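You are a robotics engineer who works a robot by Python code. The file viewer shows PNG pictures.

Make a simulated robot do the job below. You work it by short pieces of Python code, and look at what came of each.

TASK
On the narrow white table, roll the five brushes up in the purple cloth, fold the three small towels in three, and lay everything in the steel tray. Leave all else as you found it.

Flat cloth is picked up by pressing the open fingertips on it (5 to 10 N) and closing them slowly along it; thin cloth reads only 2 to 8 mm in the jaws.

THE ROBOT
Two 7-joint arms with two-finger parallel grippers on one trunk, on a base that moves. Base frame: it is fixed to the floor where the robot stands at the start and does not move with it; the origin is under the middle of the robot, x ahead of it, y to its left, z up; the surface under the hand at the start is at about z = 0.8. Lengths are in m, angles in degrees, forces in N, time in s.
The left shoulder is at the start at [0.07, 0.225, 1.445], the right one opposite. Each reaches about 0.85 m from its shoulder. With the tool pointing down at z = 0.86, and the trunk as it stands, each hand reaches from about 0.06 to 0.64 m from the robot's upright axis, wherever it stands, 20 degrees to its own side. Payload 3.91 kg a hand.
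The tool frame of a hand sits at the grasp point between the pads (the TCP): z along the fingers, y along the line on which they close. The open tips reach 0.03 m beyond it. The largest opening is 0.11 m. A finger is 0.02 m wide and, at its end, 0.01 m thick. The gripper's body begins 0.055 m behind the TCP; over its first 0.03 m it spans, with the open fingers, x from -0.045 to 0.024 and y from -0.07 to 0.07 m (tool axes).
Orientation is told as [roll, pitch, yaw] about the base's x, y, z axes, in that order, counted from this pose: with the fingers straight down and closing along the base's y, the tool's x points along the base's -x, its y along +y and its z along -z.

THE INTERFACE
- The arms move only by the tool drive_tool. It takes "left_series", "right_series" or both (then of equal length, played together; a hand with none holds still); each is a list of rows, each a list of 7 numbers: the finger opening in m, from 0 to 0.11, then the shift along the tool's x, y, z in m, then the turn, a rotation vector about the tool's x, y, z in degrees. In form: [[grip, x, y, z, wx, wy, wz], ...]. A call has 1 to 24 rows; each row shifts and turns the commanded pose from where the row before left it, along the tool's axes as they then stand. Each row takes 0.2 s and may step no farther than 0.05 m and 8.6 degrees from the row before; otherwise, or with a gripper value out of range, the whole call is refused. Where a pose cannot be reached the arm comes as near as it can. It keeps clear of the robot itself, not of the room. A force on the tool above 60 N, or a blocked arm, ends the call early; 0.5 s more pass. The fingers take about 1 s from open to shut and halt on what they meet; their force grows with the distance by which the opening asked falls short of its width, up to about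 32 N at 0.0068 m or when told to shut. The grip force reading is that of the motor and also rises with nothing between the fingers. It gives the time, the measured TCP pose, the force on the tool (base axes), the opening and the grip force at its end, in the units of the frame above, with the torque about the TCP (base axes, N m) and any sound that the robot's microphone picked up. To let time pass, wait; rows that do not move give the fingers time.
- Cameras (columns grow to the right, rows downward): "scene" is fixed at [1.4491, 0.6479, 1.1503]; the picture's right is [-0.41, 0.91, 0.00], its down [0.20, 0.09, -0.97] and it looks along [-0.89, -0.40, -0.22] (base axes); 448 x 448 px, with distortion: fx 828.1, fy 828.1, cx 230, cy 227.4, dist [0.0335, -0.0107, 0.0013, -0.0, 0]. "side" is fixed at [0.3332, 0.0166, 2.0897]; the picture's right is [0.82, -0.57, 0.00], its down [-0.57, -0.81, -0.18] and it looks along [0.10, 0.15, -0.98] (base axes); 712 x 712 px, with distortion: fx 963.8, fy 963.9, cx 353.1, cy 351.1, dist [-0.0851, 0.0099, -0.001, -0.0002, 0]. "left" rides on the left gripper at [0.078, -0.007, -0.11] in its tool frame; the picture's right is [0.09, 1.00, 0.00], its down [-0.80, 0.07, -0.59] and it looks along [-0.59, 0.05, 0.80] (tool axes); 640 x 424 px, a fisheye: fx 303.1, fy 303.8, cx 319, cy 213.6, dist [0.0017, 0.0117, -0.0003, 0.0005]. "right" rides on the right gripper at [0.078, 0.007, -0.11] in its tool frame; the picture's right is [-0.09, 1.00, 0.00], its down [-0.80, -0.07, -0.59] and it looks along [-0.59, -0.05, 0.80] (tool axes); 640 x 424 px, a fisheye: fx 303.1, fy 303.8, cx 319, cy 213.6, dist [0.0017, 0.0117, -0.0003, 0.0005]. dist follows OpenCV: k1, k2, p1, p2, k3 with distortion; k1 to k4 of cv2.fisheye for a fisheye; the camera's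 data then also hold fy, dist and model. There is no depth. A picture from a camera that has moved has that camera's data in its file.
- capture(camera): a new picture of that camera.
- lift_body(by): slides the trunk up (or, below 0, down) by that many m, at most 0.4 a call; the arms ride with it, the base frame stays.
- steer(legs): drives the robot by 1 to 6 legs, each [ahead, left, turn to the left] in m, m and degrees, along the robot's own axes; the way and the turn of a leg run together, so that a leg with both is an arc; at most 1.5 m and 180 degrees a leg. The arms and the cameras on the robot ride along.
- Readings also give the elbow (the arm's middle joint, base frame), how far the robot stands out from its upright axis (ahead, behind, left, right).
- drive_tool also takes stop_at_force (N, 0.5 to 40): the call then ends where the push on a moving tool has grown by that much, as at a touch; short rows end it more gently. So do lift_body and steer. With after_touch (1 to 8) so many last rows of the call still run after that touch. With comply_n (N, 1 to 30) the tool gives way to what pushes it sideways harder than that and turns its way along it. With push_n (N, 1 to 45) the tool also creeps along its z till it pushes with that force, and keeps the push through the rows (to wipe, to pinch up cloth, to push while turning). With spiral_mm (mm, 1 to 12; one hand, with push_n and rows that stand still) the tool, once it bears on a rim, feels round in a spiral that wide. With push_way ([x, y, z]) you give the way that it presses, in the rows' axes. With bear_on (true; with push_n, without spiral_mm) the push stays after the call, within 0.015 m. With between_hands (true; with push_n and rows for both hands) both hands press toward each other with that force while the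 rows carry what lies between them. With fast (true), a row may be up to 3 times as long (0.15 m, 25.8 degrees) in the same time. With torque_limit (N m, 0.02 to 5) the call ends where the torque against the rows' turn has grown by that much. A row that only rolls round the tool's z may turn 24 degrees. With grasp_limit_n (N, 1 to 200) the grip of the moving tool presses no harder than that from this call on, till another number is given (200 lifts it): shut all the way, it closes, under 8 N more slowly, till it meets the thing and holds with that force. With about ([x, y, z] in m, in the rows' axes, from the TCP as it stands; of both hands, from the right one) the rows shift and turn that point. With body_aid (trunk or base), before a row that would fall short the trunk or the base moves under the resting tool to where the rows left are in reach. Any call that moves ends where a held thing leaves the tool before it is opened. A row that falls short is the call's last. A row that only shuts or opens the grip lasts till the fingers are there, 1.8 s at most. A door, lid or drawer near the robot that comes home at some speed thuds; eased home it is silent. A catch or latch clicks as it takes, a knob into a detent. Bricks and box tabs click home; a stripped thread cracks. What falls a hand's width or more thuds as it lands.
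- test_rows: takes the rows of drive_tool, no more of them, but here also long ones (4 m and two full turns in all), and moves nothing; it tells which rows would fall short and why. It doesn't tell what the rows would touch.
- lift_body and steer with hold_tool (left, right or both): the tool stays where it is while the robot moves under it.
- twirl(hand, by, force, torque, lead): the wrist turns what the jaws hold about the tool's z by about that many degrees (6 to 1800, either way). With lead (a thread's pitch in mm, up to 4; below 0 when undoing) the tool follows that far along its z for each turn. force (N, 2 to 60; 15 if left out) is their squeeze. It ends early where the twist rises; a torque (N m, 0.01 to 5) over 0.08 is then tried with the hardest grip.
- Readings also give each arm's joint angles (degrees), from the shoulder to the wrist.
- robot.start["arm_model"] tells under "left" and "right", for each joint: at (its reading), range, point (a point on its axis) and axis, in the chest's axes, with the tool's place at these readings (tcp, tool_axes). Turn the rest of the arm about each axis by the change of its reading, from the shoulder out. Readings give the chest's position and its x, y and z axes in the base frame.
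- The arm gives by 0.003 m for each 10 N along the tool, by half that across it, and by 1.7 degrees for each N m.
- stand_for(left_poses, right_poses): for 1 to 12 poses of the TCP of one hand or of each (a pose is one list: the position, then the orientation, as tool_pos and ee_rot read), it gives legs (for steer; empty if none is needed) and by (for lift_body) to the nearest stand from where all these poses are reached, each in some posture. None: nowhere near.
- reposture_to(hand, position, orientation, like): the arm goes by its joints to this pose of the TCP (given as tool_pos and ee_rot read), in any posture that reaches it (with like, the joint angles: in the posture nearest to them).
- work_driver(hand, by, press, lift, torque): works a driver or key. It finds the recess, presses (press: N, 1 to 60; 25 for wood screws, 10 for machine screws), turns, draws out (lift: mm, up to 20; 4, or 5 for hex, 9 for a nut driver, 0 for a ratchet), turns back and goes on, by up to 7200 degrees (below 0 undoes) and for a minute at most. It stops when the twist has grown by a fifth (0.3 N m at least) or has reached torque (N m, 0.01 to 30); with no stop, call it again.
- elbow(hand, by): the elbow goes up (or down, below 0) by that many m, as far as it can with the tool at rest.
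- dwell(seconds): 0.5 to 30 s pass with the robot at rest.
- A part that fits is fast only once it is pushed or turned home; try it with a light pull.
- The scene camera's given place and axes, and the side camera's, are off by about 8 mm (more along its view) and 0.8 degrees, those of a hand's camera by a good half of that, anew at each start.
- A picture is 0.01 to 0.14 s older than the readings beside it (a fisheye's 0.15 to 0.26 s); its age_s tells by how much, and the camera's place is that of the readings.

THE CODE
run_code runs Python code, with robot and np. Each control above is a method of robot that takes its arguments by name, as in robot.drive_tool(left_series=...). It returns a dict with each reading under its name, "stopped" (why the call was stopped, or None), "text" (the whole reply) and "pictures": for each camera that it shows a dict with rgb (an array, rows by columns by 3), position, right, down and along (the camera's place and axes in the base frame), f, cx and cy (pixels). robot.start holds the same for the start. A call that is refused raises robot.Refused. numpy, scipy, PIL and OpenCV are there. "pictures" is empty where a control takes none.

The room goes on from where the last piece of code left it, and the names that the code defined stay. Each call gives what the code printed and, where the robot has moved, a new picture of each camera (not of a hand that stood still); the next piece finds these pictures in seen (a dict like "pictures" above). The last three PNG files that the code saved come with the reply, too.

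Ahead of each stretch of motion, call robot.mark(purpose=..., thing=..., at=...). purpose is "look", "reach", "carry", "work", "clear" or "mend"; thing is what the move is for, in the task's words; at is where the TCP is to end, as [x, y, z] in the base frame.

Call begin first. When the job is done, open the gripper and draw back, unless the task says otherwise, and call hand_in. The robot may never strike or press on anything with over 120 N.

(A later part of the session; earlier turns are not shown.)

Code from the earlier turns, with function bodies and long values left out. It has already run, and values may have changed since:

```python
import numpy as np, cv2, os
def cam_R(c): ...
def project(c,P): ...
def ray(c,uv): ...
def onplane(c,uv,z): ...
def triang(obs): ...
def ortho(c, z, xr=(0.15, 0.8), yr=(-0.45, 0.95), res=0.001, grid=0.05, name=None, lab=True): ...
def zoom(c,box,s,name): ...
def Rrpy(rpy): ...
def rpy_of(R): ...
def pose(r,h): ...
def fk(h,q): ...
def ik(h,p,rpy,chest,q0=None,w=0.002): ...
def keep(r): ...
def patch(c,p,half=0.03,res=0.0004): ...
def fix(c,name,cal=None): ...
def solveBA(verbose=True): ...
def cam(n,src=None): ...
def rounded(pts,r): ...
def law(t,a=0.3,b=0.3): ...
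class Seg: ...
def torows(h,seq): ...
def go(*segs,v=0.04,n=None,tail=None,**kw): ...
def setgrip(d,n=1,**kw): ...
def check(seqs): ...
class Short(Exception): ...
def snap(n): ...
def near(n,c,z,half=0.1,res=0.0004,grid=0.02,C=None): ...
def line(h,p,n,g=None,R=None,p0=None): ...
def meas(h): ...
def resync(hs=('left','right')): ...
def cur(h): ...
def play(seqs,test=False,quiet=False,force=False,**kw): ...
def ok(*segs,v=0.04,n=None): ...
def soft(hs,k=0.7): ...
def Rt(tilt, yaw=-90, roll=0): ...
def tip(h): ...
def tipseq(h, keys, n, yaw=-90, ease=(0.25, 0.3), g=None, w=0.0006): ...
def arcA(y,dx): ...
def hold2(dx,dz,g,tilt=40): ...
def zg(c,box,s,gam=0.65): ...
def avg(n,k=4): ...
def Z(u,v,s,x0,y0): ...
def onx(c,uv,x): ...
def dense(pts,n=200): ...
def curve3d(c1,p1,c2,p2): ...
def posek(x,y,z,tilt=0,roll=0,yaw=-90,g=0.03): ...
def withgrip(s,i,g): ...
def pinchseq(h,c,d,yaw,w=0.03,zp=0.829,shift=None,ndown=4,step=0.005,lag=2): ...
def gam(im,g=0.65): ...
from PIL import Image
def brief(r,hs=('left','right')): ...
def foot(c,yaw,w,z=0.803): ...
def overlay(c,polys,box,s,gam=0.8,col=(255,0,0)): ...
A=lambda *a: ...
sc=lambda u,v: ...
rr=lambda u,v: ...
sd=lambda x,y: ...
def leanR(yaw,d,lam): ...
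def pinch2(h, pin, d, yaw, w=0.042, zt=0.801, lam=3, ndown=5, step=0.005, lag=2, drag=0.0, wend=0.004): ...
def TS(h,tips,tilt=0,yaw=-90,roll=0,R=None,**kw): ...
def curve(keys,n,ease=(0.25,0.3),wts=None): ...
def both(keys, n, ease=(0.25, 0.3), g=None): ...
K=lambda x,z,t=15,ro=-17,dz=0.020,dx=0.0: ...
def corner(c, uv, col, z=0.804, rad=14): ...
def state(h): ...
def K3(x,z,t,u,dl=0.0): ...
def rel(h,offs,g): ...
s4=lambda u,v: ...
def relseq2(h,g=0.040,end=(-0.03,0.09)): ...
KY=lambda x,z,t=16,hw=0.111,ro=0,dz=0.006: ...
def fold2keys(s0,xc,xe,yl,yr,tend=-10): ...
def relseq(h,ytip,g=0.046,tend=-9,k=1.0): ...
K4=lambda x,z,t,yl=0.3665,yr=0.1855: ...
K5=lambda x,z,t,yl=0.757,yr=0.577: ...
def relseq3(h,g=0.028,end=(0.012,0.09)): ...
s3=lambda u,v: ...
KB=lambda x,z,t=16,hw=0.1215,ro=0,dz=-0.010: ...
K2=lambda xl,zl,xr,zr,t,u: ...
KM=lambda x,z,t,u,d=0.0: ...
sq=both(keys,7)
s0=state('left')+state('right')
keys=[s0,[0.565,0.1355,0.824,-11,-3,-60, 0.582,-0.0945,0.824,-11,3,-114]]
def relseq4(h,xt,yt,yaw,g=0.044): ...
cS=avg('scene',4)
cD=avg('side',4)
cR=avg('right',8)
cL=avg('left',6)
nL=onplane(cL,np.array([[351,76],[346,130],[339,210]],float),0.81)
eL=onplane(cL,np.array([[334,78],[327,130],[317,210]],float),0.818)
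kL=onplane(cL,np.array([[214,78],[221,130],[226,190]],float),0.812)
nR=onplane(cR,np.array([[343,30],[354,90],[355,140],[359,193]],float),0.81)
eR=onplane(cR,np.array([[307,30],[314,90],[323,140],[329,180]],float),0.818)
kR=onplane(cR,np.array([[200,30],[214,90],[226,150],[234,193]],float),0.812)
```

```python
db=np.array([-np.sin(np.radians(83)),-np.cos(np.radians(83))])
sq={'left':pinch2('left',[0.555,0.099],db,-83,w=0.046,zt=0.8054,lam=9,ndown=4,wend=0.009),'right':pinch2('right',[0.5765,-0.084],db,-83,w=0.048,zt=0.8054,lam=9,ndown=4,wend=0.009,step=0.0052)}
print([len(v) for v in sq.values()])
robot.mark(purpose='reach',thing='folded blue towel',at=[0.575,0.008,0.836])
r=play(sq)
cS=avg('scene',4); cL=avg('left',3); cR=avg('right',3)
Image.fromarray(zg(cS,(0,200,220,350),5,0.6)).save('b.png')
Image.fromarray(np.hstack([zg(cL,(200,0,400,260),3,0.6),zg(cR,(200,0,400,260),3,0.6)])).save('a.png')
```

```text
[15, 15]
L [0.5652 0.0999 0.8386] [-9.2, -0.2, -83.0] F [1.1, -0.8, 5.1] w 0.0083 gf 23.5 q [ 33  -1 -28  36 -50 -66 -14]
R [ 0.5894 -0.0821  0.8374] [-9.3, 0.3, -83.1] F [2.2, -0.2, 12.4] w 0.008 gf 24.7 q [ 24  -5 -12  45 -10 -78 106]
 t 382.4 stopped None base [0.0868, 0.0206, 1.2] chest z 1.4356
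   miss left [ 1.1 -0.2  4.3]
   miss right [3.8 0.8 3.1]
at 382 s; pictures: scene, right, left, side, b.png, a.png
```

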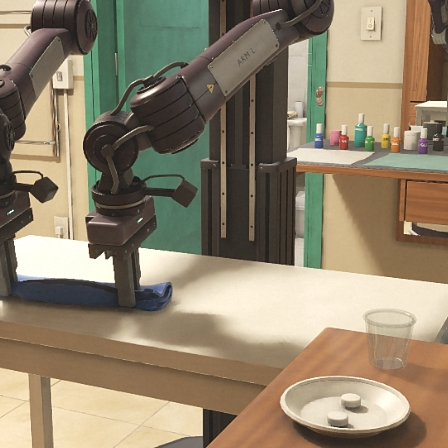

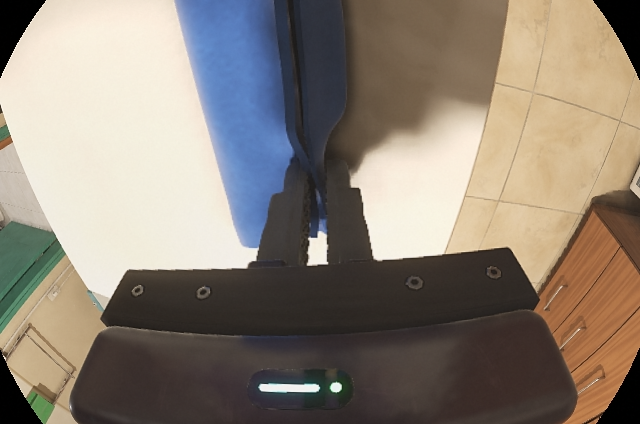

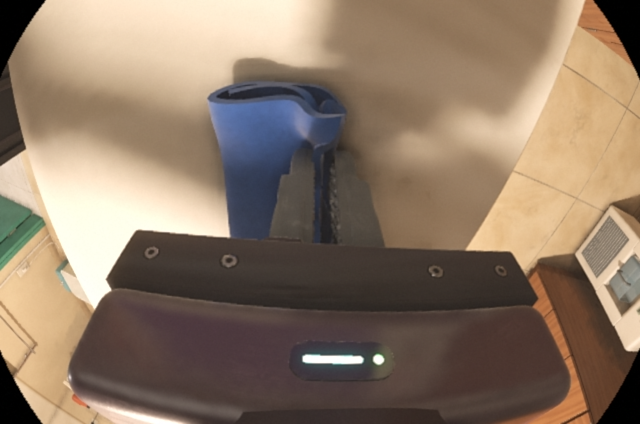

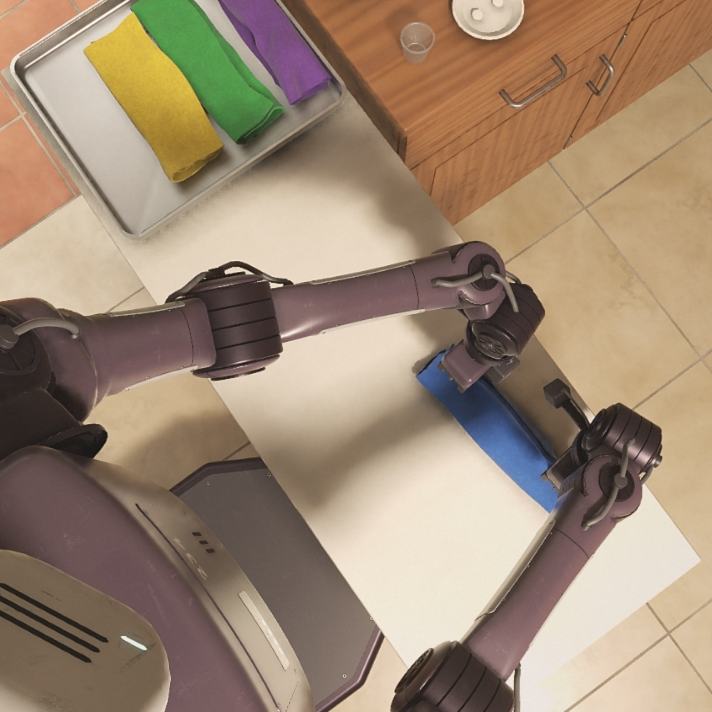

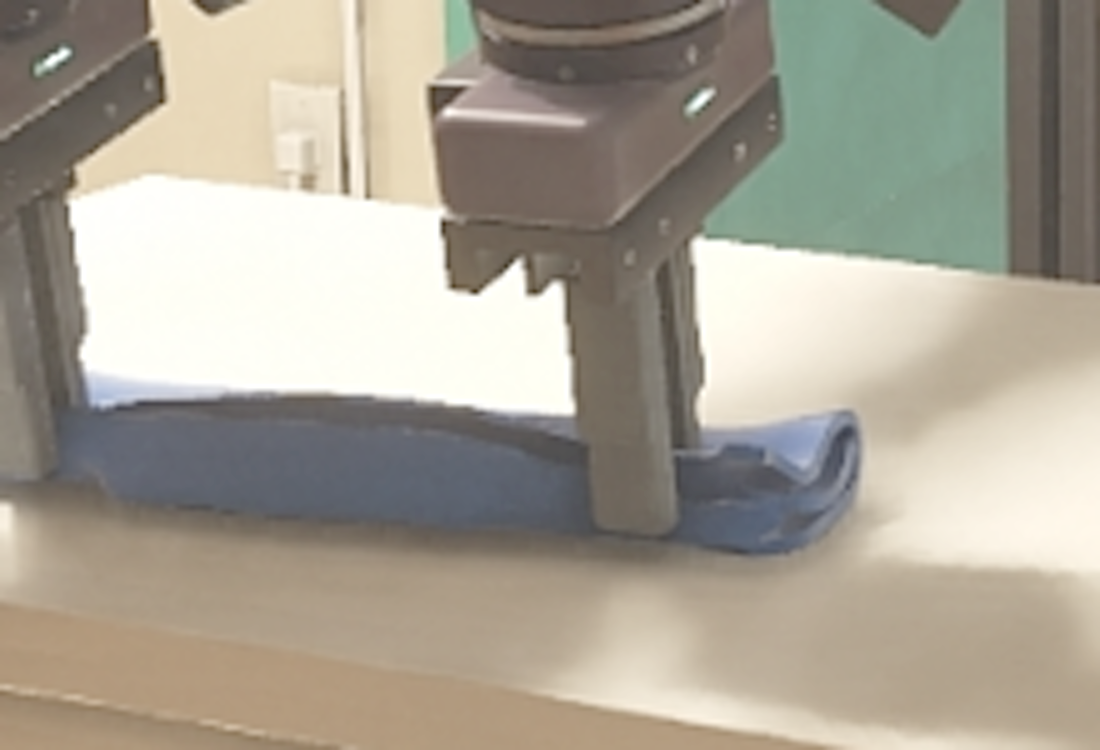

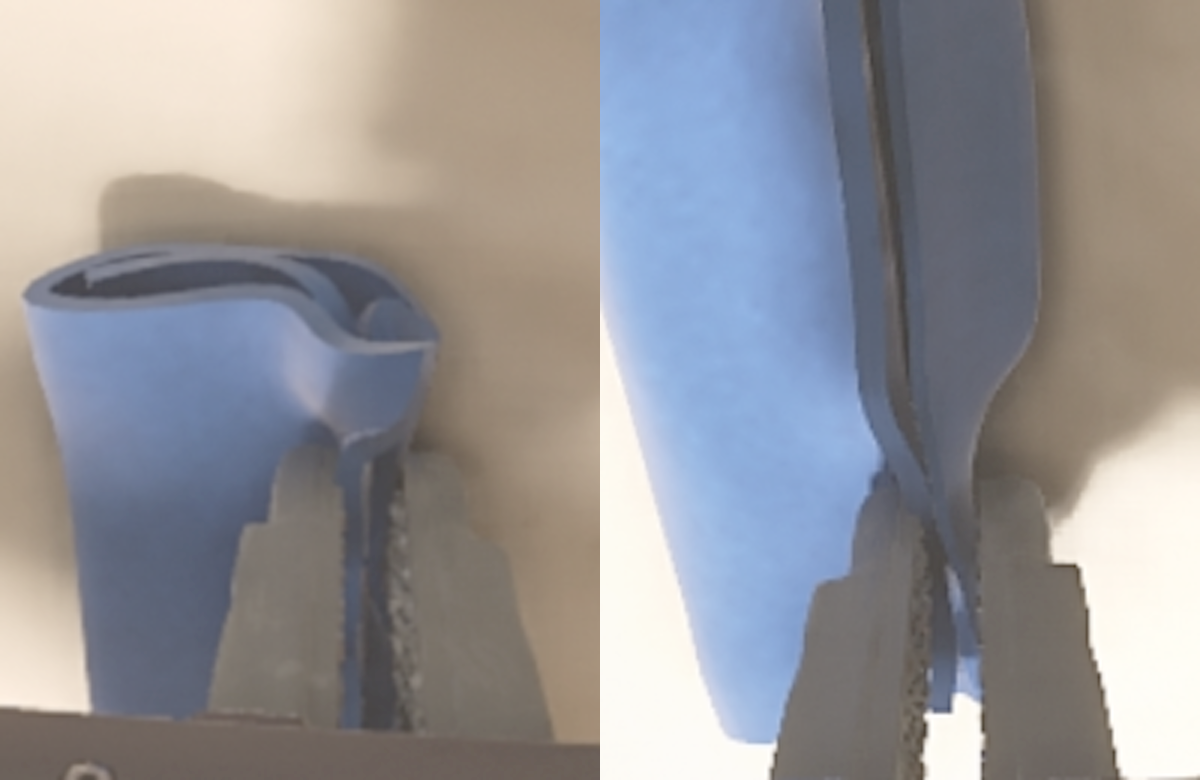

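```python
soft(['left','right'])
robot.mark(purpose='carry',thing='folded blue towel',at=[0.315,0.668,0.935])
s0=state('left')+state('right'); print(np.round(s0,4).tolist())
keys=[s0,[0.551,0.099,0.842,-3,0,-84, 0.572,-0.083,0.842,-3,0,-84],[0.505,0.104,0.892,4,0,-87, 0.515,-0.0795,0.892,4,0,-87],[0.425,0.110,0.910,8,0,-90, 0.425,-0.074,0.910,8,0,-90]]
sq=both(keys,10); print(check(sq))
r=play(sq)
cS=avg('scene',4); cL=avg('left',3); cR=avg('right',3)
Image.fromarray(zg(cS,(0,150,250,330),5,0.6)).save('b.png')
Image.fromarray(np.hstack([zg(cL,(200,0,400,260),3,0.6),zg(cR,(200,0,400,260),3,0.6)])).save('a.png')
```

```text
[0.5602, 0.0993, 0.8077, -9.0055, -1.1996, -82.9123, 0.5835, -0.0828, 0.8069, -9.0734, -0.9898, -82.9532]
every row is in reach
L [0.4191 0.1106 0.9392] [7.3, 0.1, -89.7] F [-0.1, -0.2, -3.6] w 0.0069 gf 24.0 q [ -4  15 -28 104 -70 -82   9]
R [ 0.4184 -0.0758  0.9375] [7.8, 0.1, -90.0] F [-1.4, -0.5, 0.7] w 0.0073 gf 22.2 q [-18  15 -30 112   2 -82 122]
 t 384.7 stopped None base [0.0868, 0.0206, 1.2] chest z 1.4355
   miss left [-1.7  0.6 -0.5]
   miss right [-2.4 -1.8 -2.2]
at 387 s; pictures: scene, right, left, side, b.png, a.png
```

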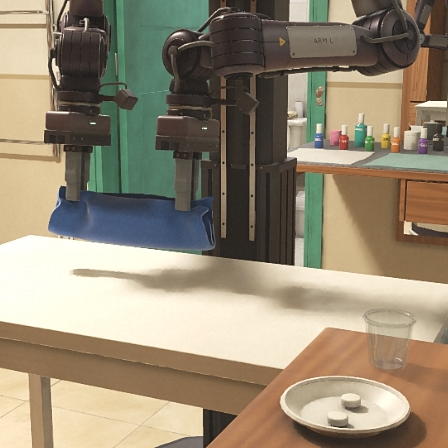

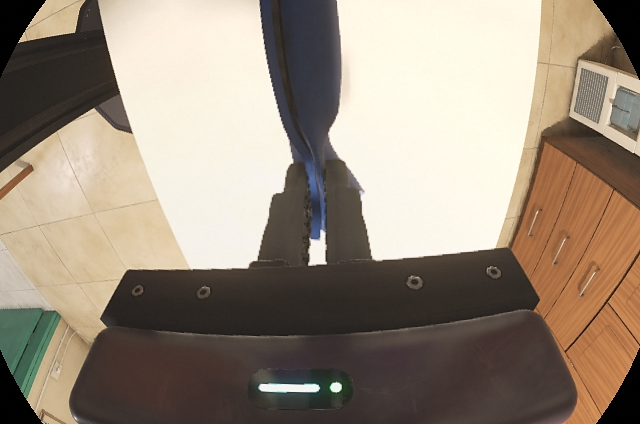

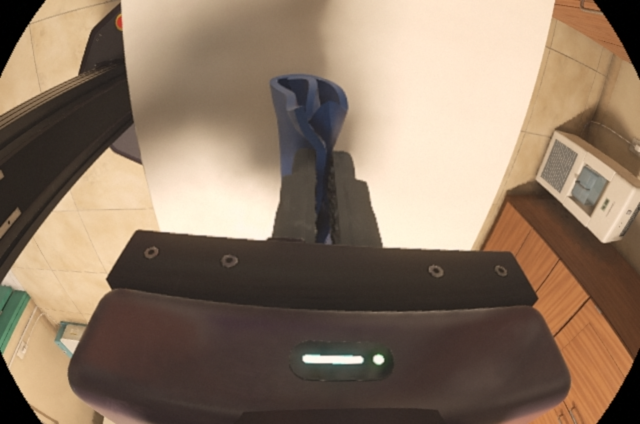

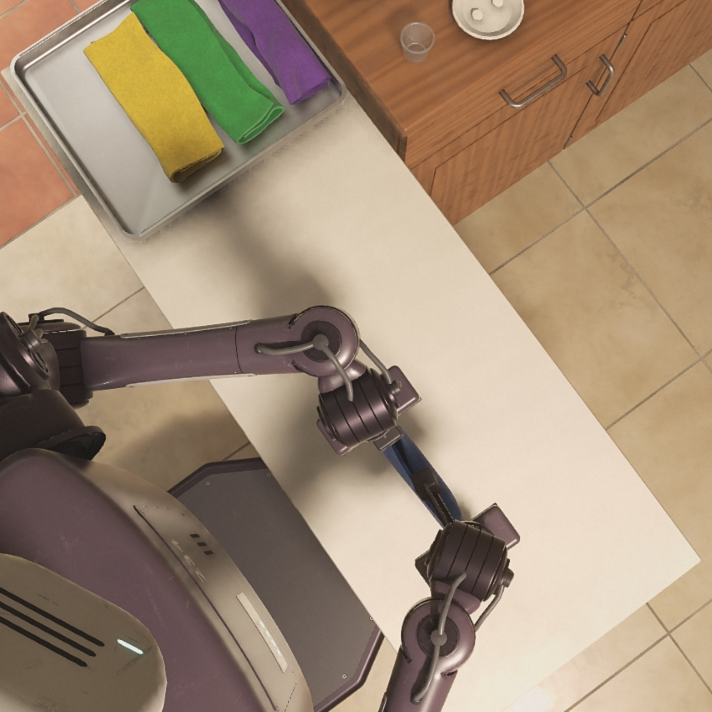

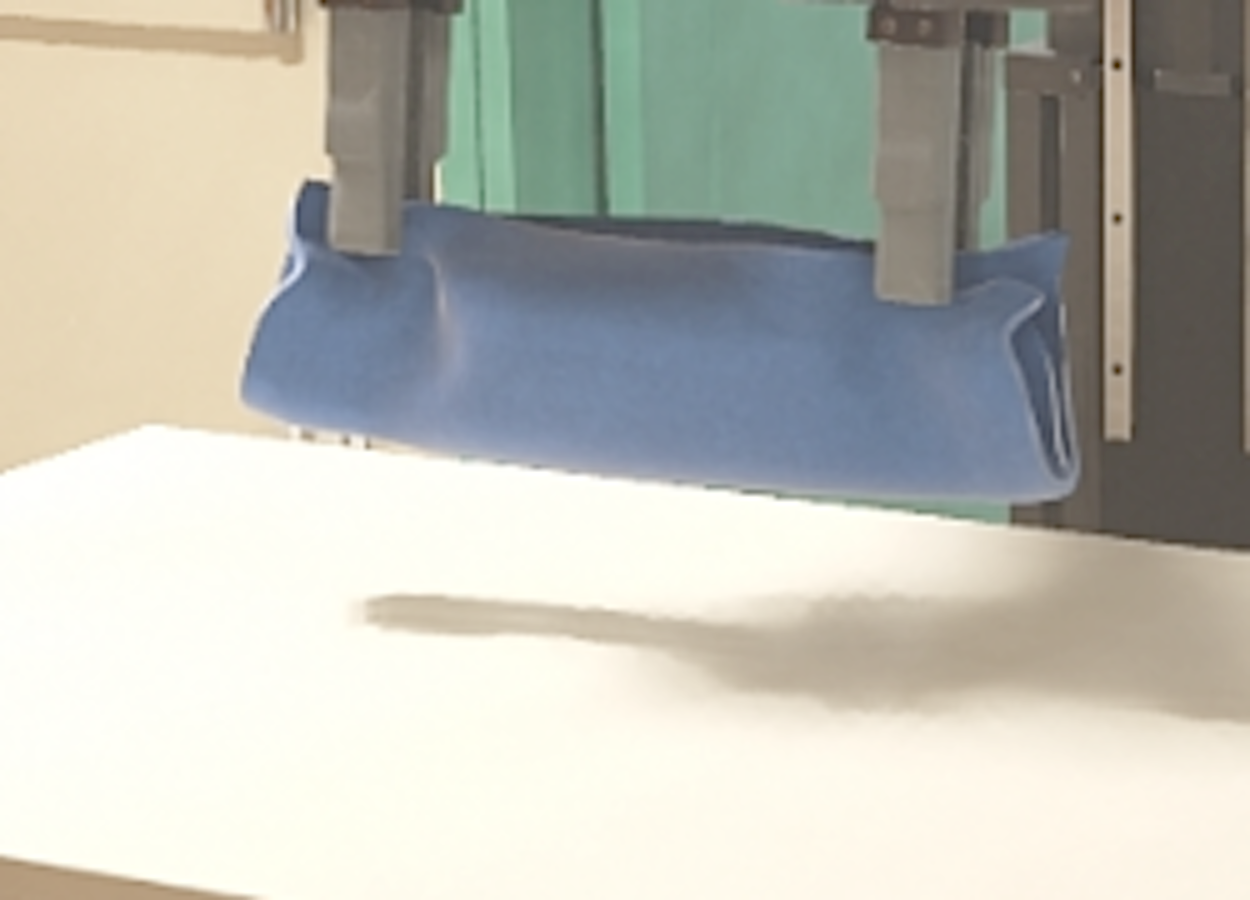

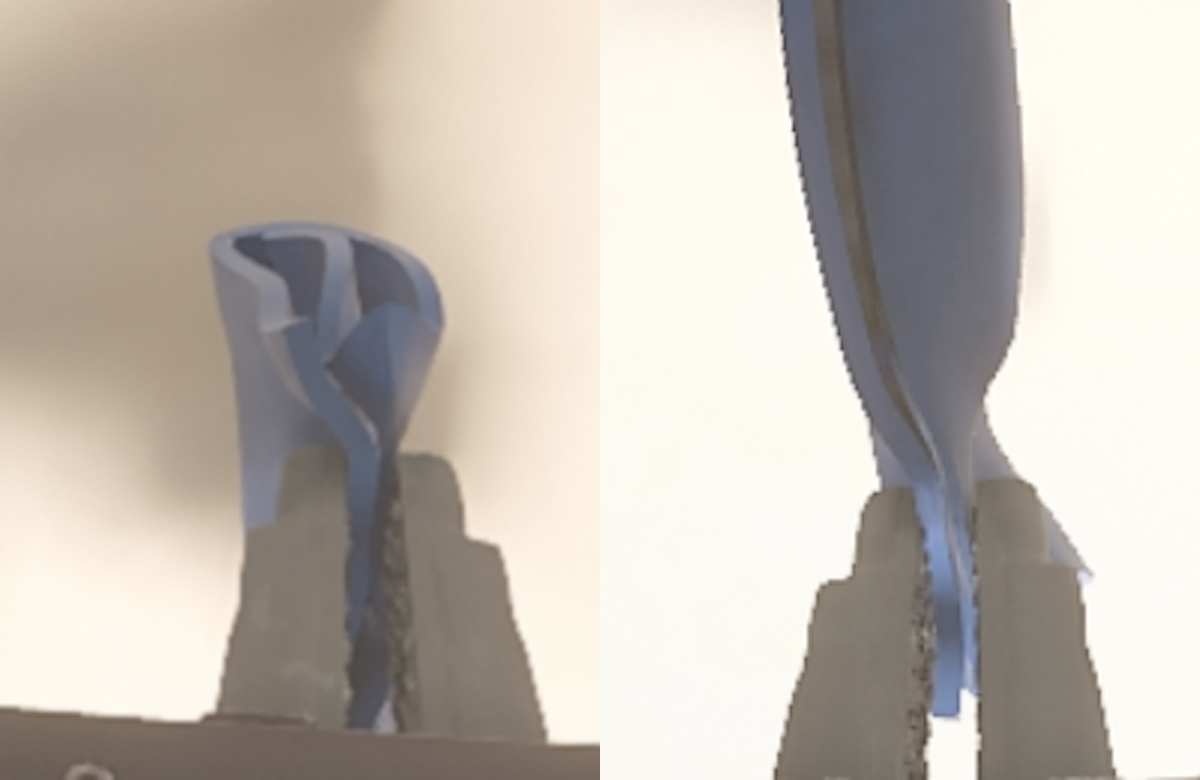

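```python
robot.mark(purpose='carry',thing='folded blue towel',at=[0.318,0.668,0.938])
r=keep(robot.steer(legs=[[-0.095,0.650,-0.8]])); resync(); brief(r)
cL=avg('left',3); cR=avg('right',3); cD=avg('side',3)
Image.fromarray(np.vstack([zg(cL,(0,0,640,260),2,0.7),zg(cR,(0,0,640,260),2,0.7)])).save('a.png')
```

```text
L [0.3126 0.7555 0.9384] [7.6, 0.2, -90.4] F [0.1, 0.5, -2.3] w 0.0069 gf 23.8 q [ -3  16 -29 104 -69 -81   9]
R [0.3114 0.5699 0.9373] [7.7, 0.1, -90.2] F [-0.7, 0.2, 0.7] w 0.0073 gf 21.9 q [-18  15 -30 112   2 -82 122]
 t 391.1 stopped None base [-0.0176, 0.6677, 0.9] chest z 1.4355
at 391 s; pictures: scene, right, left, side, a.png
```

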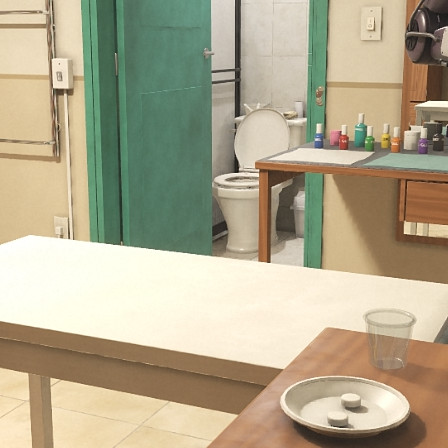

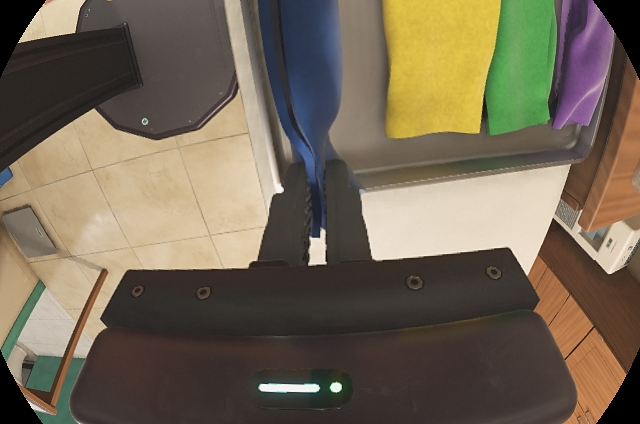

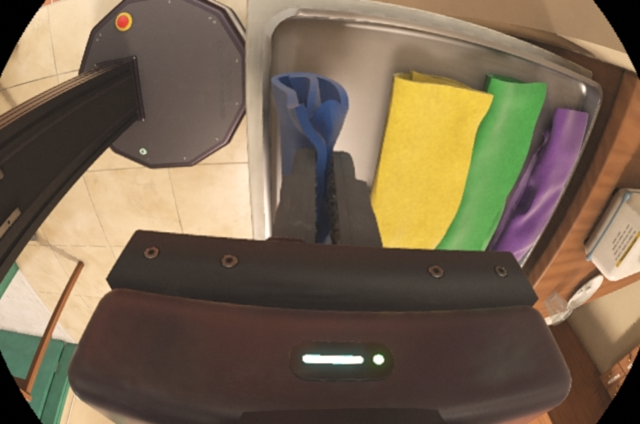

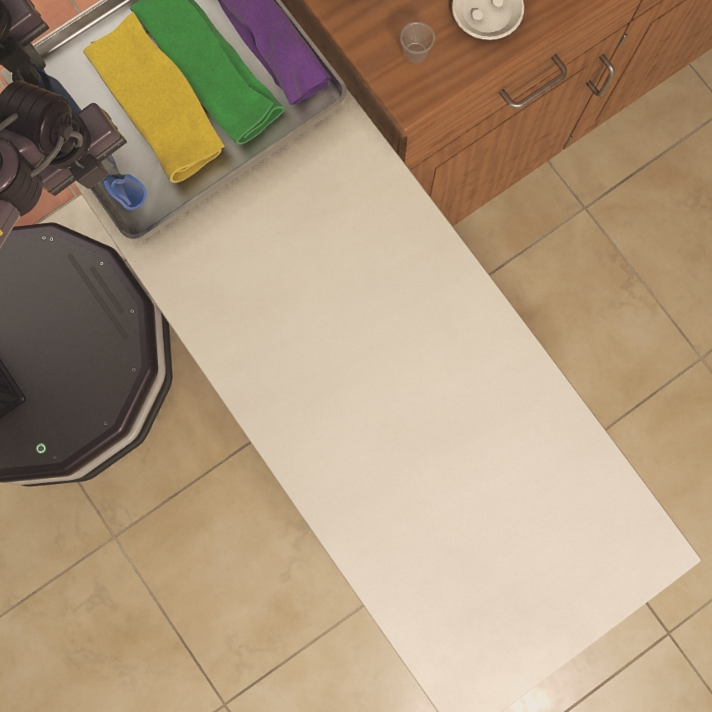

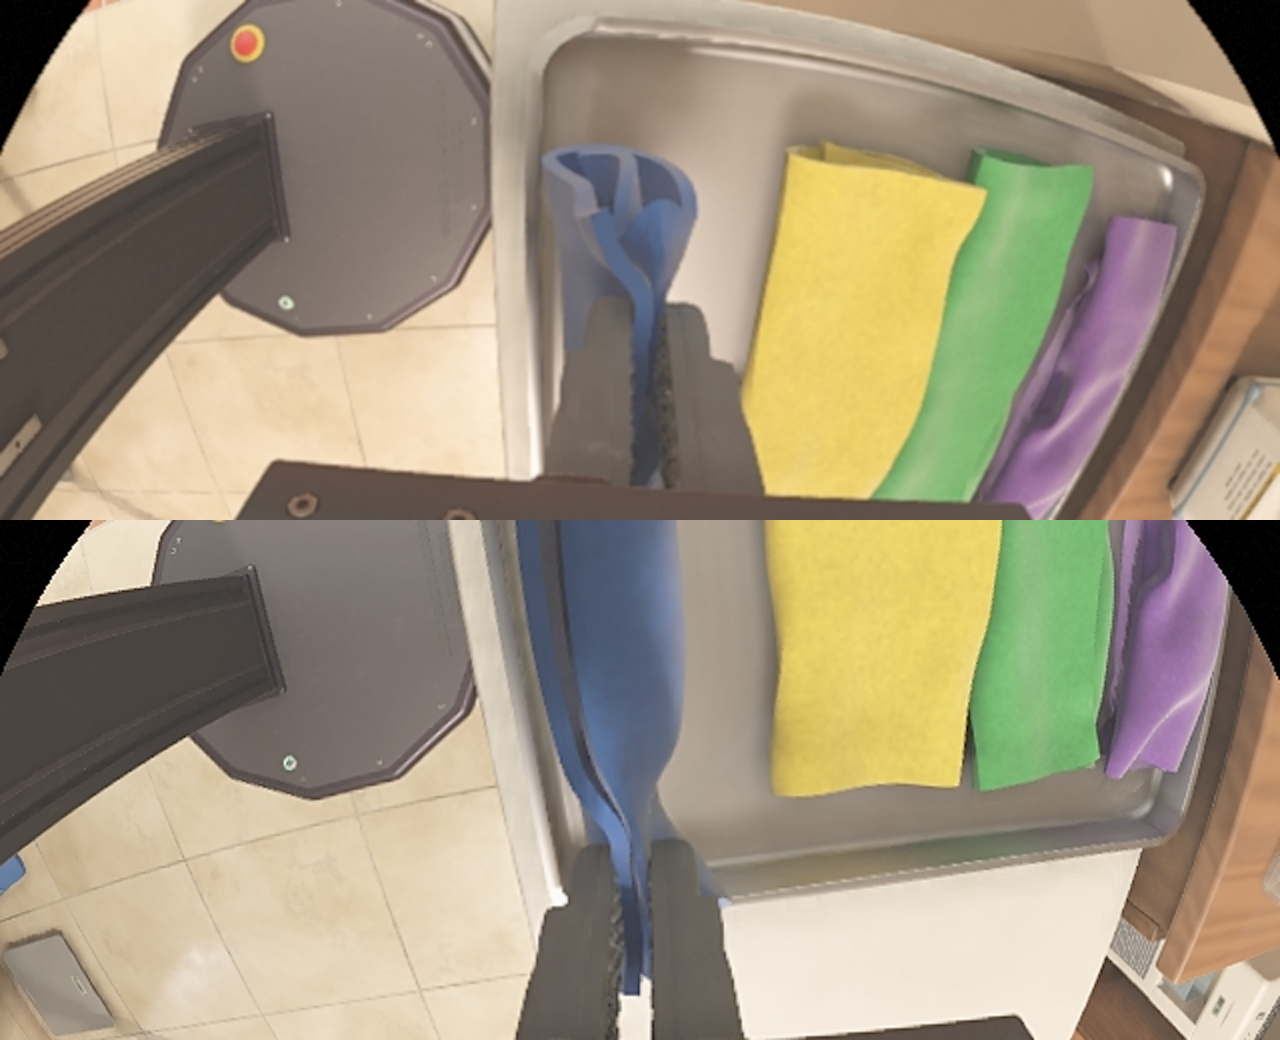

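```python
print('rim inner',onplane(cL,np.array([[271,60],[271,150],[272,220]],float),0.826).round(3).tolist())
print('yellow near',onplane(cL,np.array([[393,78],[382,150],[372,200]],float),0.817).round(3).tolist(),onplane(cR,np.array([[383,5],[389,70],[386,130]],float),0.817).round(3).tolist())
print('blue left end',onplane(cL,np.array([[271,80],[300,73],[348,100]],float),0.86).round(3).tolist())
print('blue right end',onplane(cD,np.array([[103,180],[131,210],[147,192]],float),0.88).round(3).tolist())
print('end walls',onplane(cL,A(330,20),0.826).round(3),onplane(cR,A(380,183),0.826).round(3))
Image.fromarray(zg(cD,(60,120,220,260),6,0.6)).save('a.png')
```

```text
rim inner [[0.288, 0.798, 0.826], [0.29, 0.726, 0.826], [0.29, 0.655, 0.826]]
yellow near [[0.385, 0.79, 0.817], [0.387, 0.724, 0.817], [0.387, 0.671, 0.817]] [[0.383, 0.657, 0.817], [0.386, 0.606, 0.817], [0.382, 0.555, 0.817]]
blue left end [[0.289, 0.791, 0.86], [0.306, 0.796, 0.86], [0.338, 0.779, 0.86]]
blue right end [[0.308, 0.575, 0.88], [0.317, 0.519, 0.88], [0.347, 0.527, 0.88]]
end walls [[0.328 0.83  0.826]] [[0.374 0.509 0.826]]
at 391 s; pictures: a.png
```

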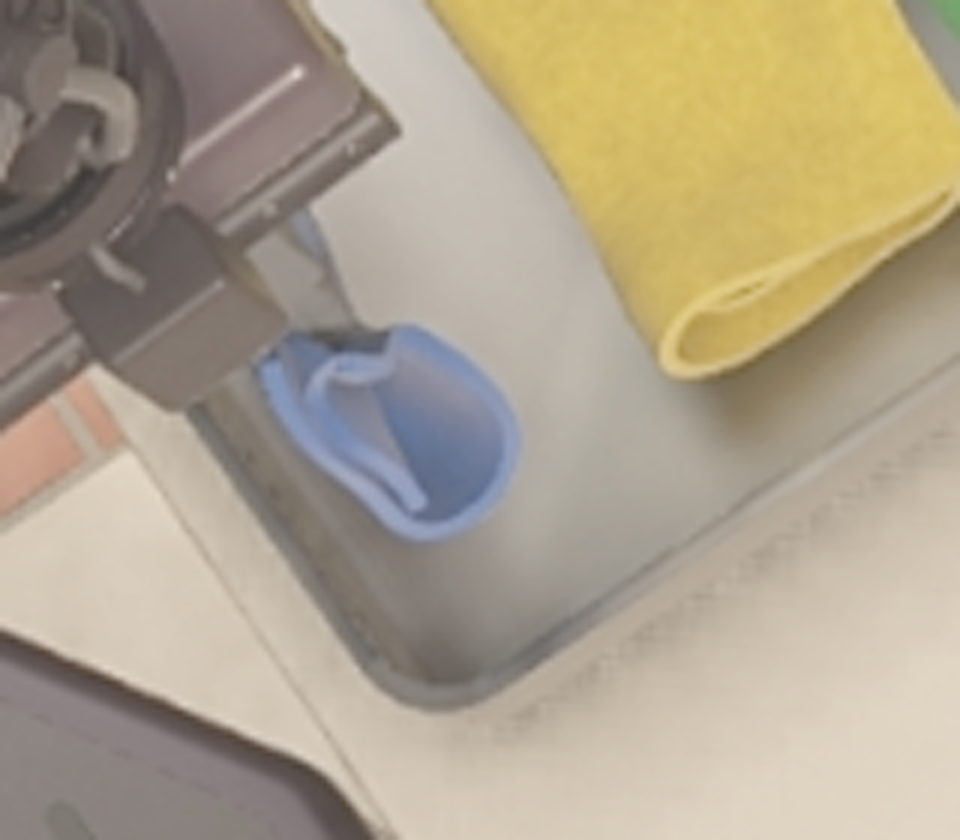

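```python
s0=state('left')+state('right'); print(np.round(s0,4).tolist())
K5=lambda x,z,t,yl=0.762,yr=0.577:[x,yl,z,t,0,-90,x-0.001,yr,z,t,0,-90]
keys=[s0,K5(0.323,0.872,6,0.761,0.576),K5(0.335,0.851,3),K5(0.352,0.832,-1),K5(0.364,0.817,-5)]
sq=both(keys,9); print(check(sq))
robot.mark(purpose='carry',thing='folded blue towel',at=[0.366,0.669,0.847])
r=play(sq)
cL=avg('left',3); cR=avg('right',3); cD=avg('side',3)
Image.fromarray(np.hstack([zg(cL,(180,0,420,260),3,0.6),zg(cR,(160,0,400,260),3,0.6)])).save('a.png')
Image.fromarray(zg(cD,(60,120,220,260),6,0.6)).save('b.png')
```

```text
[0.3166, 0.7556, 0.9087, 7.6012, 0.1466, -90.4035, 0.3154, 0.5699, 0.9076, 7.7003, 0.073, -90.2018]
every row is in reach
L [0.3658 0.7613 0.8481] [-4.6, -0.1, -89.9] F [0.3, -1.1, -1.3] w 0.0072 gf 24.2 q [ 14  12 -33  70 -63 -68   0]
R [0.3653 0.5773 0.8476] [-4.7, 0.1, -89.9] F [1.5, -1.0, 4.0] w 0.0073 gf 22.0 q [ -3   0 -19  80  -3 -82 113]
 t 393.4 stopped None base [-0.0176, 0.6677, 0.9] chest z 1.4356
   miss left [-0.8 -0.7  1.2]
   miss right [-0.3  0.3  0.7]
at 393 s; pictures: scene, right, left, side, a.png, b.png
```

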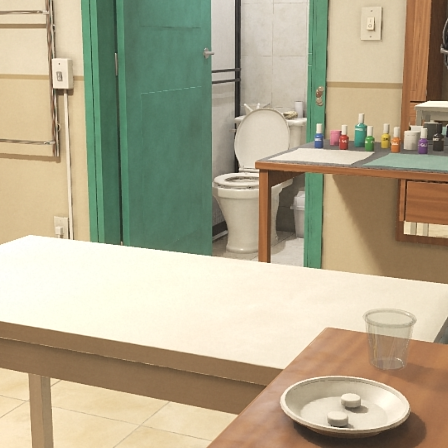

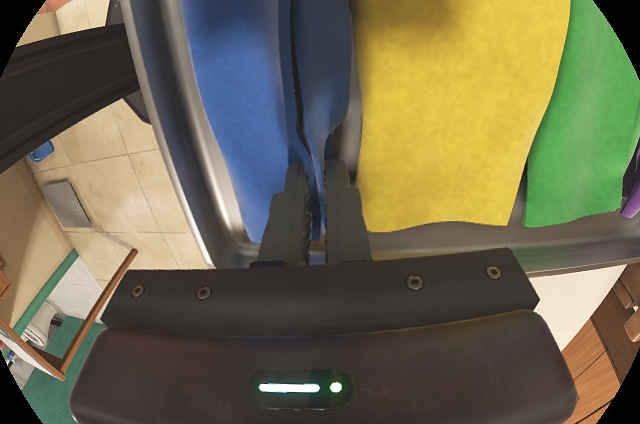

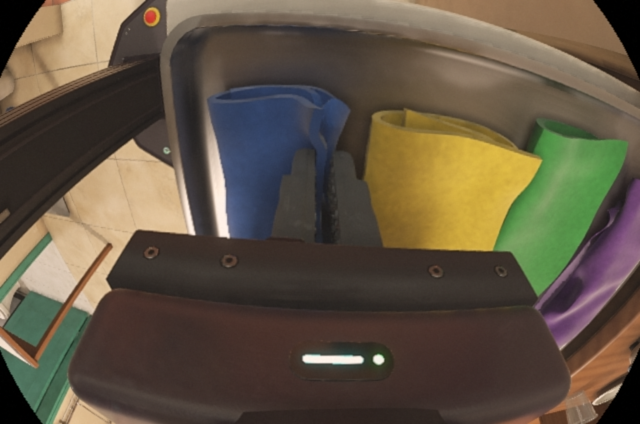

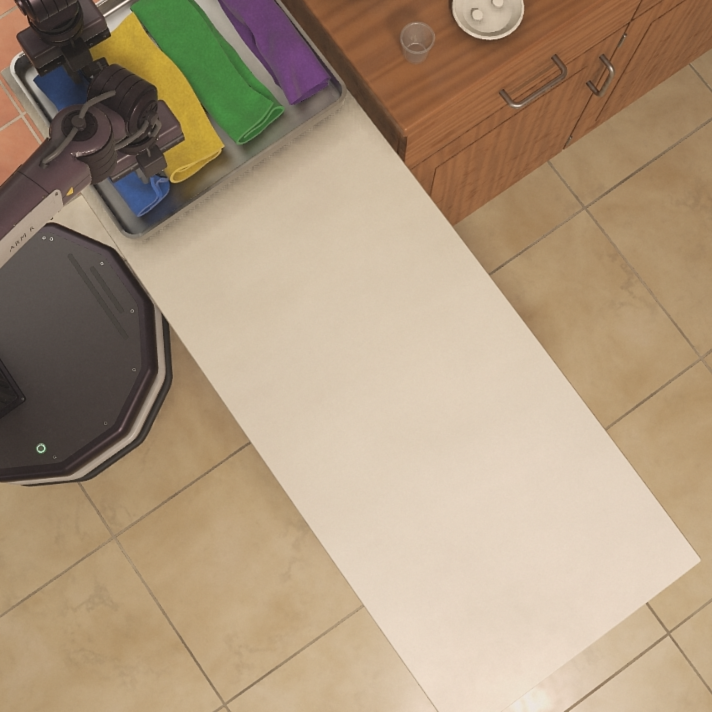

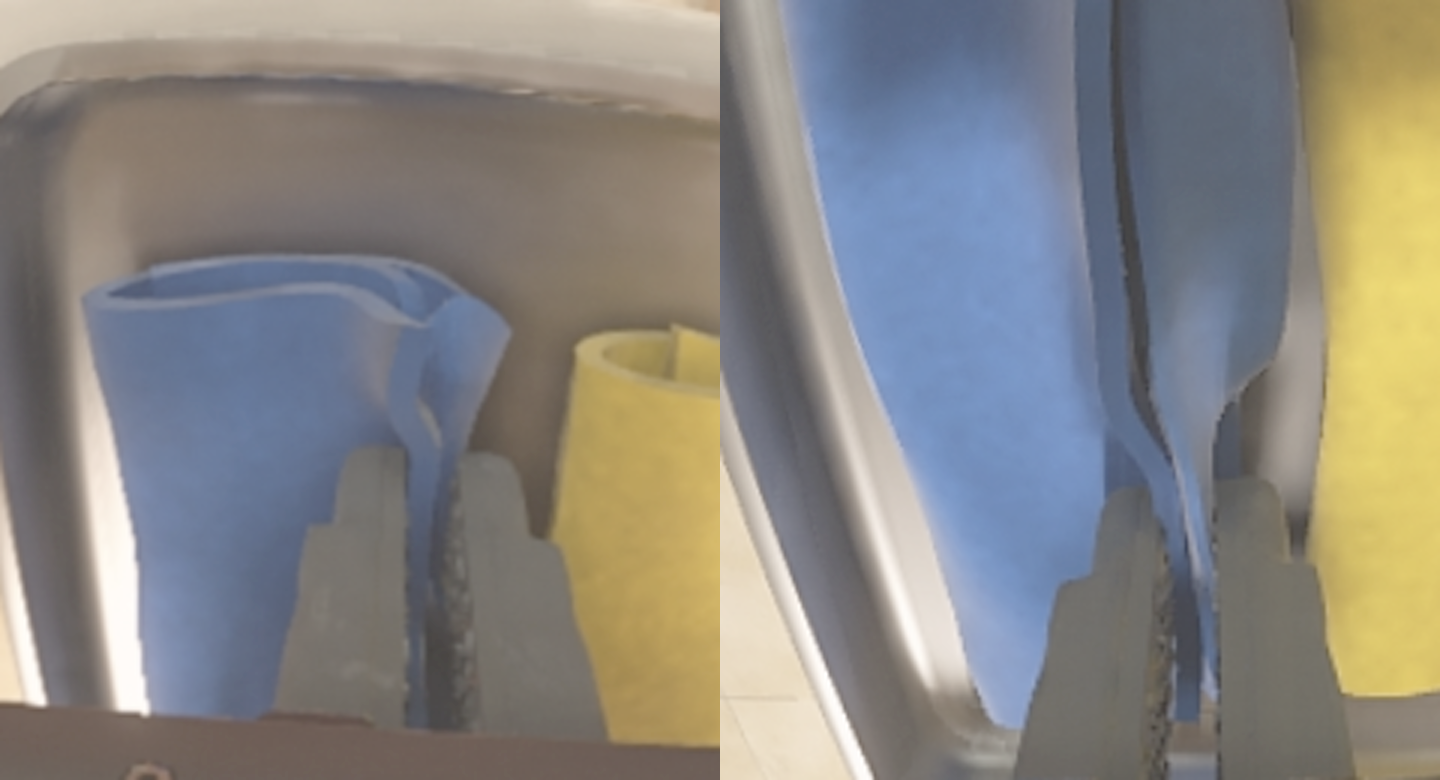

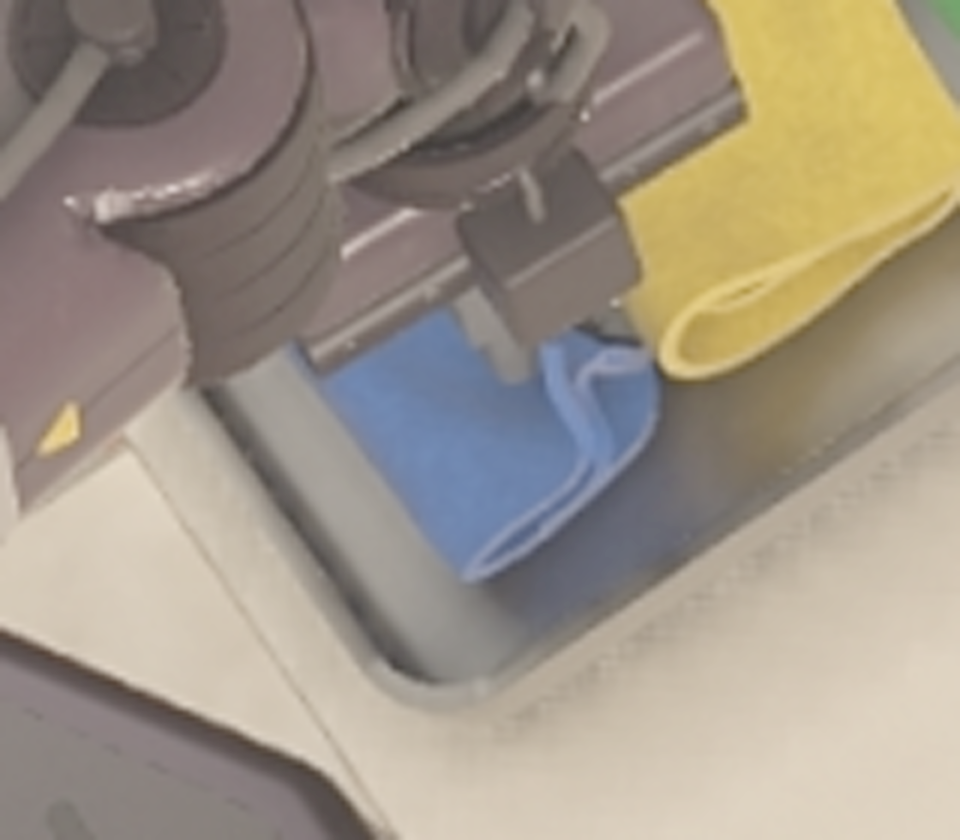

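```python
print(onplane(cL,np.array([[207,100],[222,170],[228,235]],float),0.815).round(3).tolist(),onplane(cR,np.array([[182,10],[215,135],[247,235]],float),0.815).round(3).tolist())
s0=state('left')+state('right')
k1=list(s0); k1[0]-=0.005; k1[6]-=0.008; k1[2]+=0.001; k1[8]+=0.001
play(both([s0,k1],2),quiet=True)
robot.mark(purpose='clear',thing='folded blue towel',at=[0.37,0.669,0.938])
r=play({'left':relseq3('left'),'right':relseq3('right')})
cL=avg('left',3); cR=avg('right',3); cD=avg('side',3)
Image.fromarray(np.hstack([zg(cL,(200,0,440,260),3,0.6),zg(cR,(200,0,440,260),3,0.6)])).save('a.png')
Image.fromarray(zg(cD,(60,120,220,260),6,0.6)).save('b.png')
```

```text
[[0.299, 0.792, 0.815], [0.305, 0.751, 0.815], [0.305, 0.701, 0.815]] [[0.306, 0.672, 0.815], [0.309, 0.604, 0.815], [0.312, 0.535, 0.815]]
L [0.3735 0.7616 0.9378] [-4.9, 0.2, -89.8] F [-0.2, 1.5, -2.3] w 0.0401 gf 0.0 q [ -2  -4 -12  93 -35 -97 -44]
R [0.3694 0.5762 0.9374] [-5.0, 0.0, -89.9] F [0.7, -0.3, 1.2] w 0.0403 gf 0.0 q [ -5   0 -19  97  -2 -97 112]
 t 402.6 stopped None base [-0.0176, 0.6677, 0.9] chest z 1.4358
   miss left [-0.1 -0.4 -0.1]
   miss right [-0.2 -0.8 -0.5]
at 403 s; pictures: scene, right, left, side, a.png, b.png
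```

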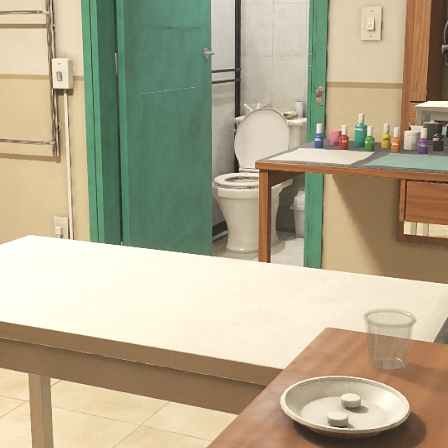

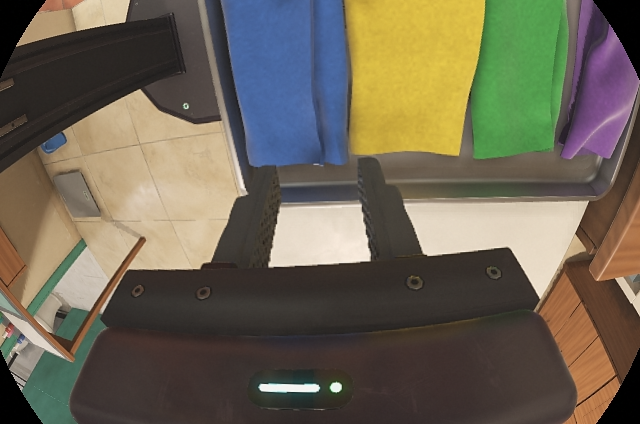

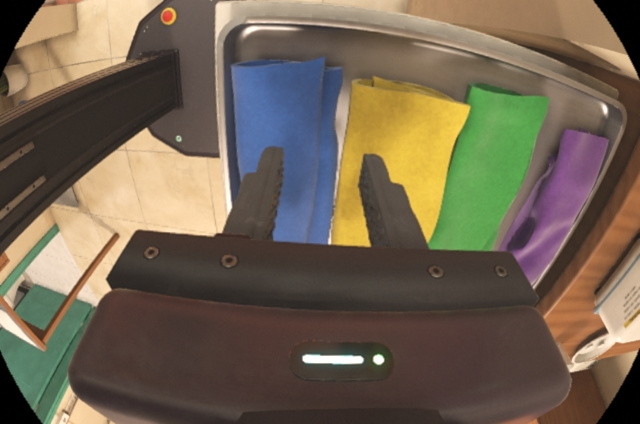

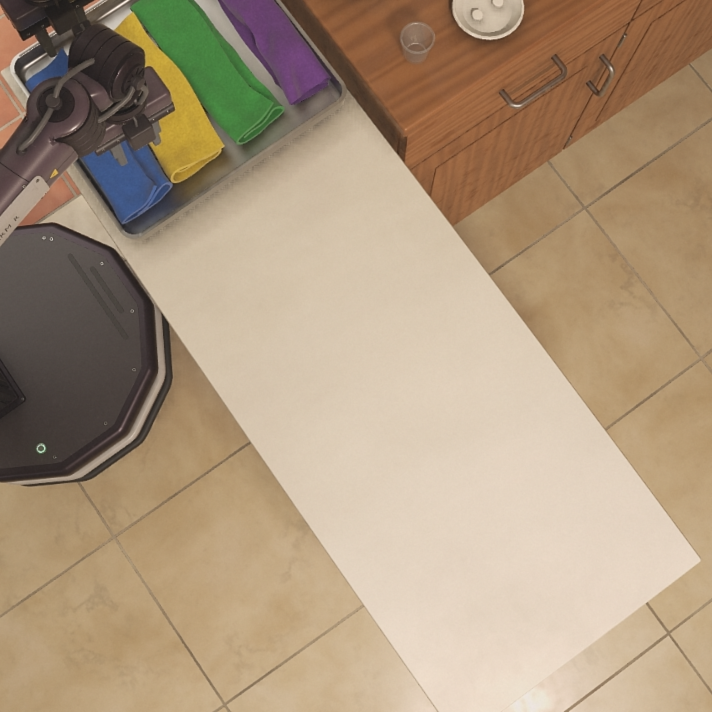

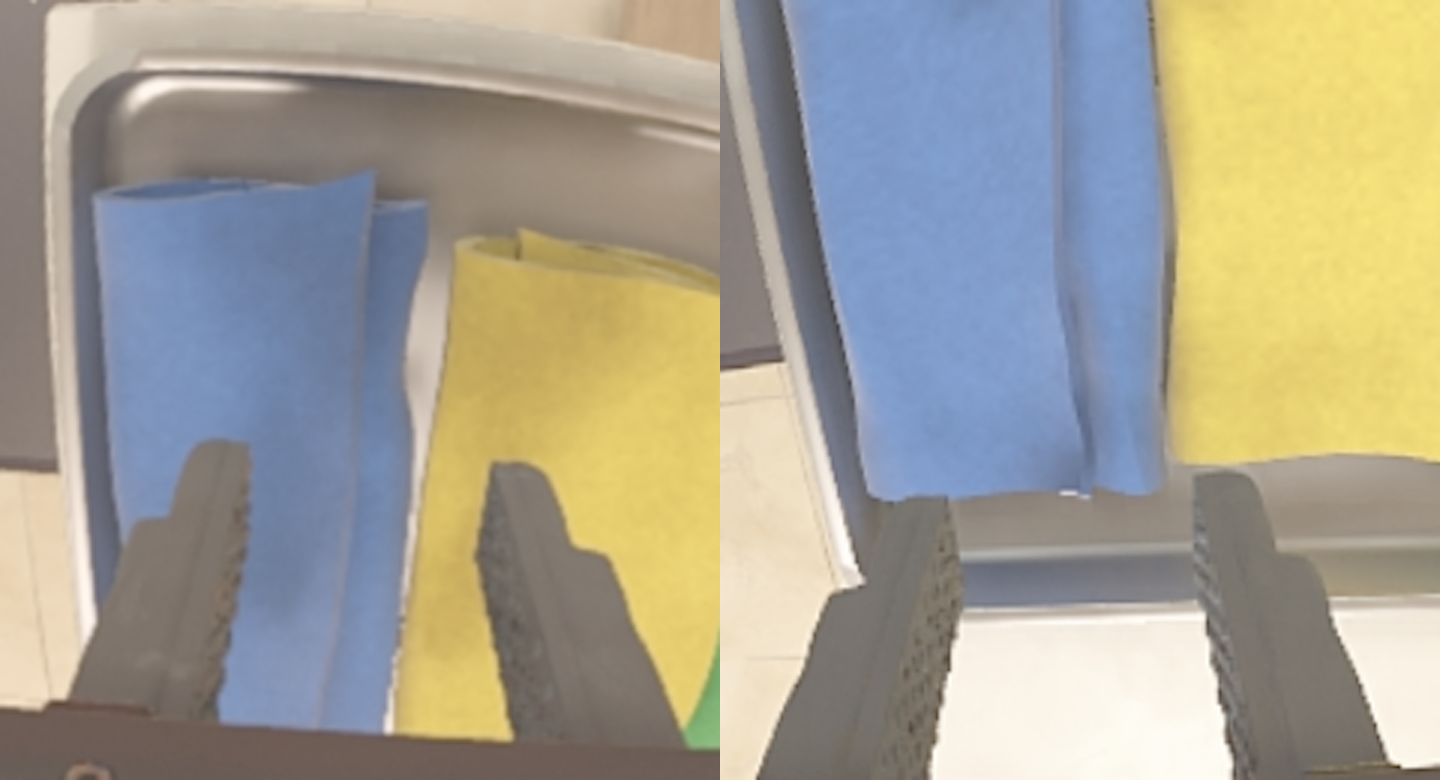

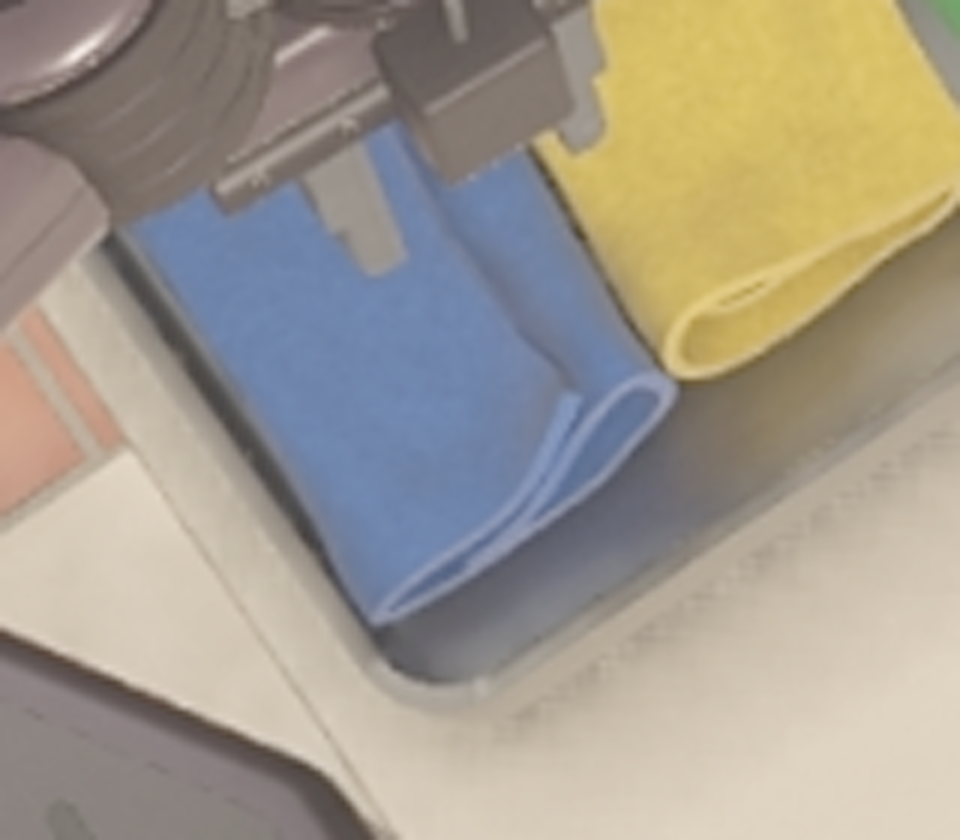

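```python
cL=avg('left',6); cR=avg('right',6); cD=avg('side',8)
a=ortho(cL,0.815,xr=(0.27,0.68),yr=(0.66,0.86),res=0.0005,grid=0.05); b=ortho(cR,0.815,xr=(0.27,0.68),yr=(0.48,0.70),res=0.0005,grid=0.05)
h=min(a.shape[0],b.shape[0]); Image.fromarray(gam(np.hstack([a[:h],b[:h]])) if False else np.hstack([a[:h],b[:h]])).save('a.png')
Image.fromarray(zg(cD,(100,50,350,250),5,0.6)).save('b.png')
P=onplane(cD,np.array([[60+372/6,120+620/6],[60+675/6,120+385/6],[60+578/6,120+398/6],[60+468/6,120+565/6]]),0.813); print(P.round(3))
```

```text
[[0.295 0.537 0.813]
 [0.383 0.544 0.813]
 [0.363 0.555 0.813]
 [0.321 0.536 0.813]]
at 403 s; pictures: a.png, b.png
```

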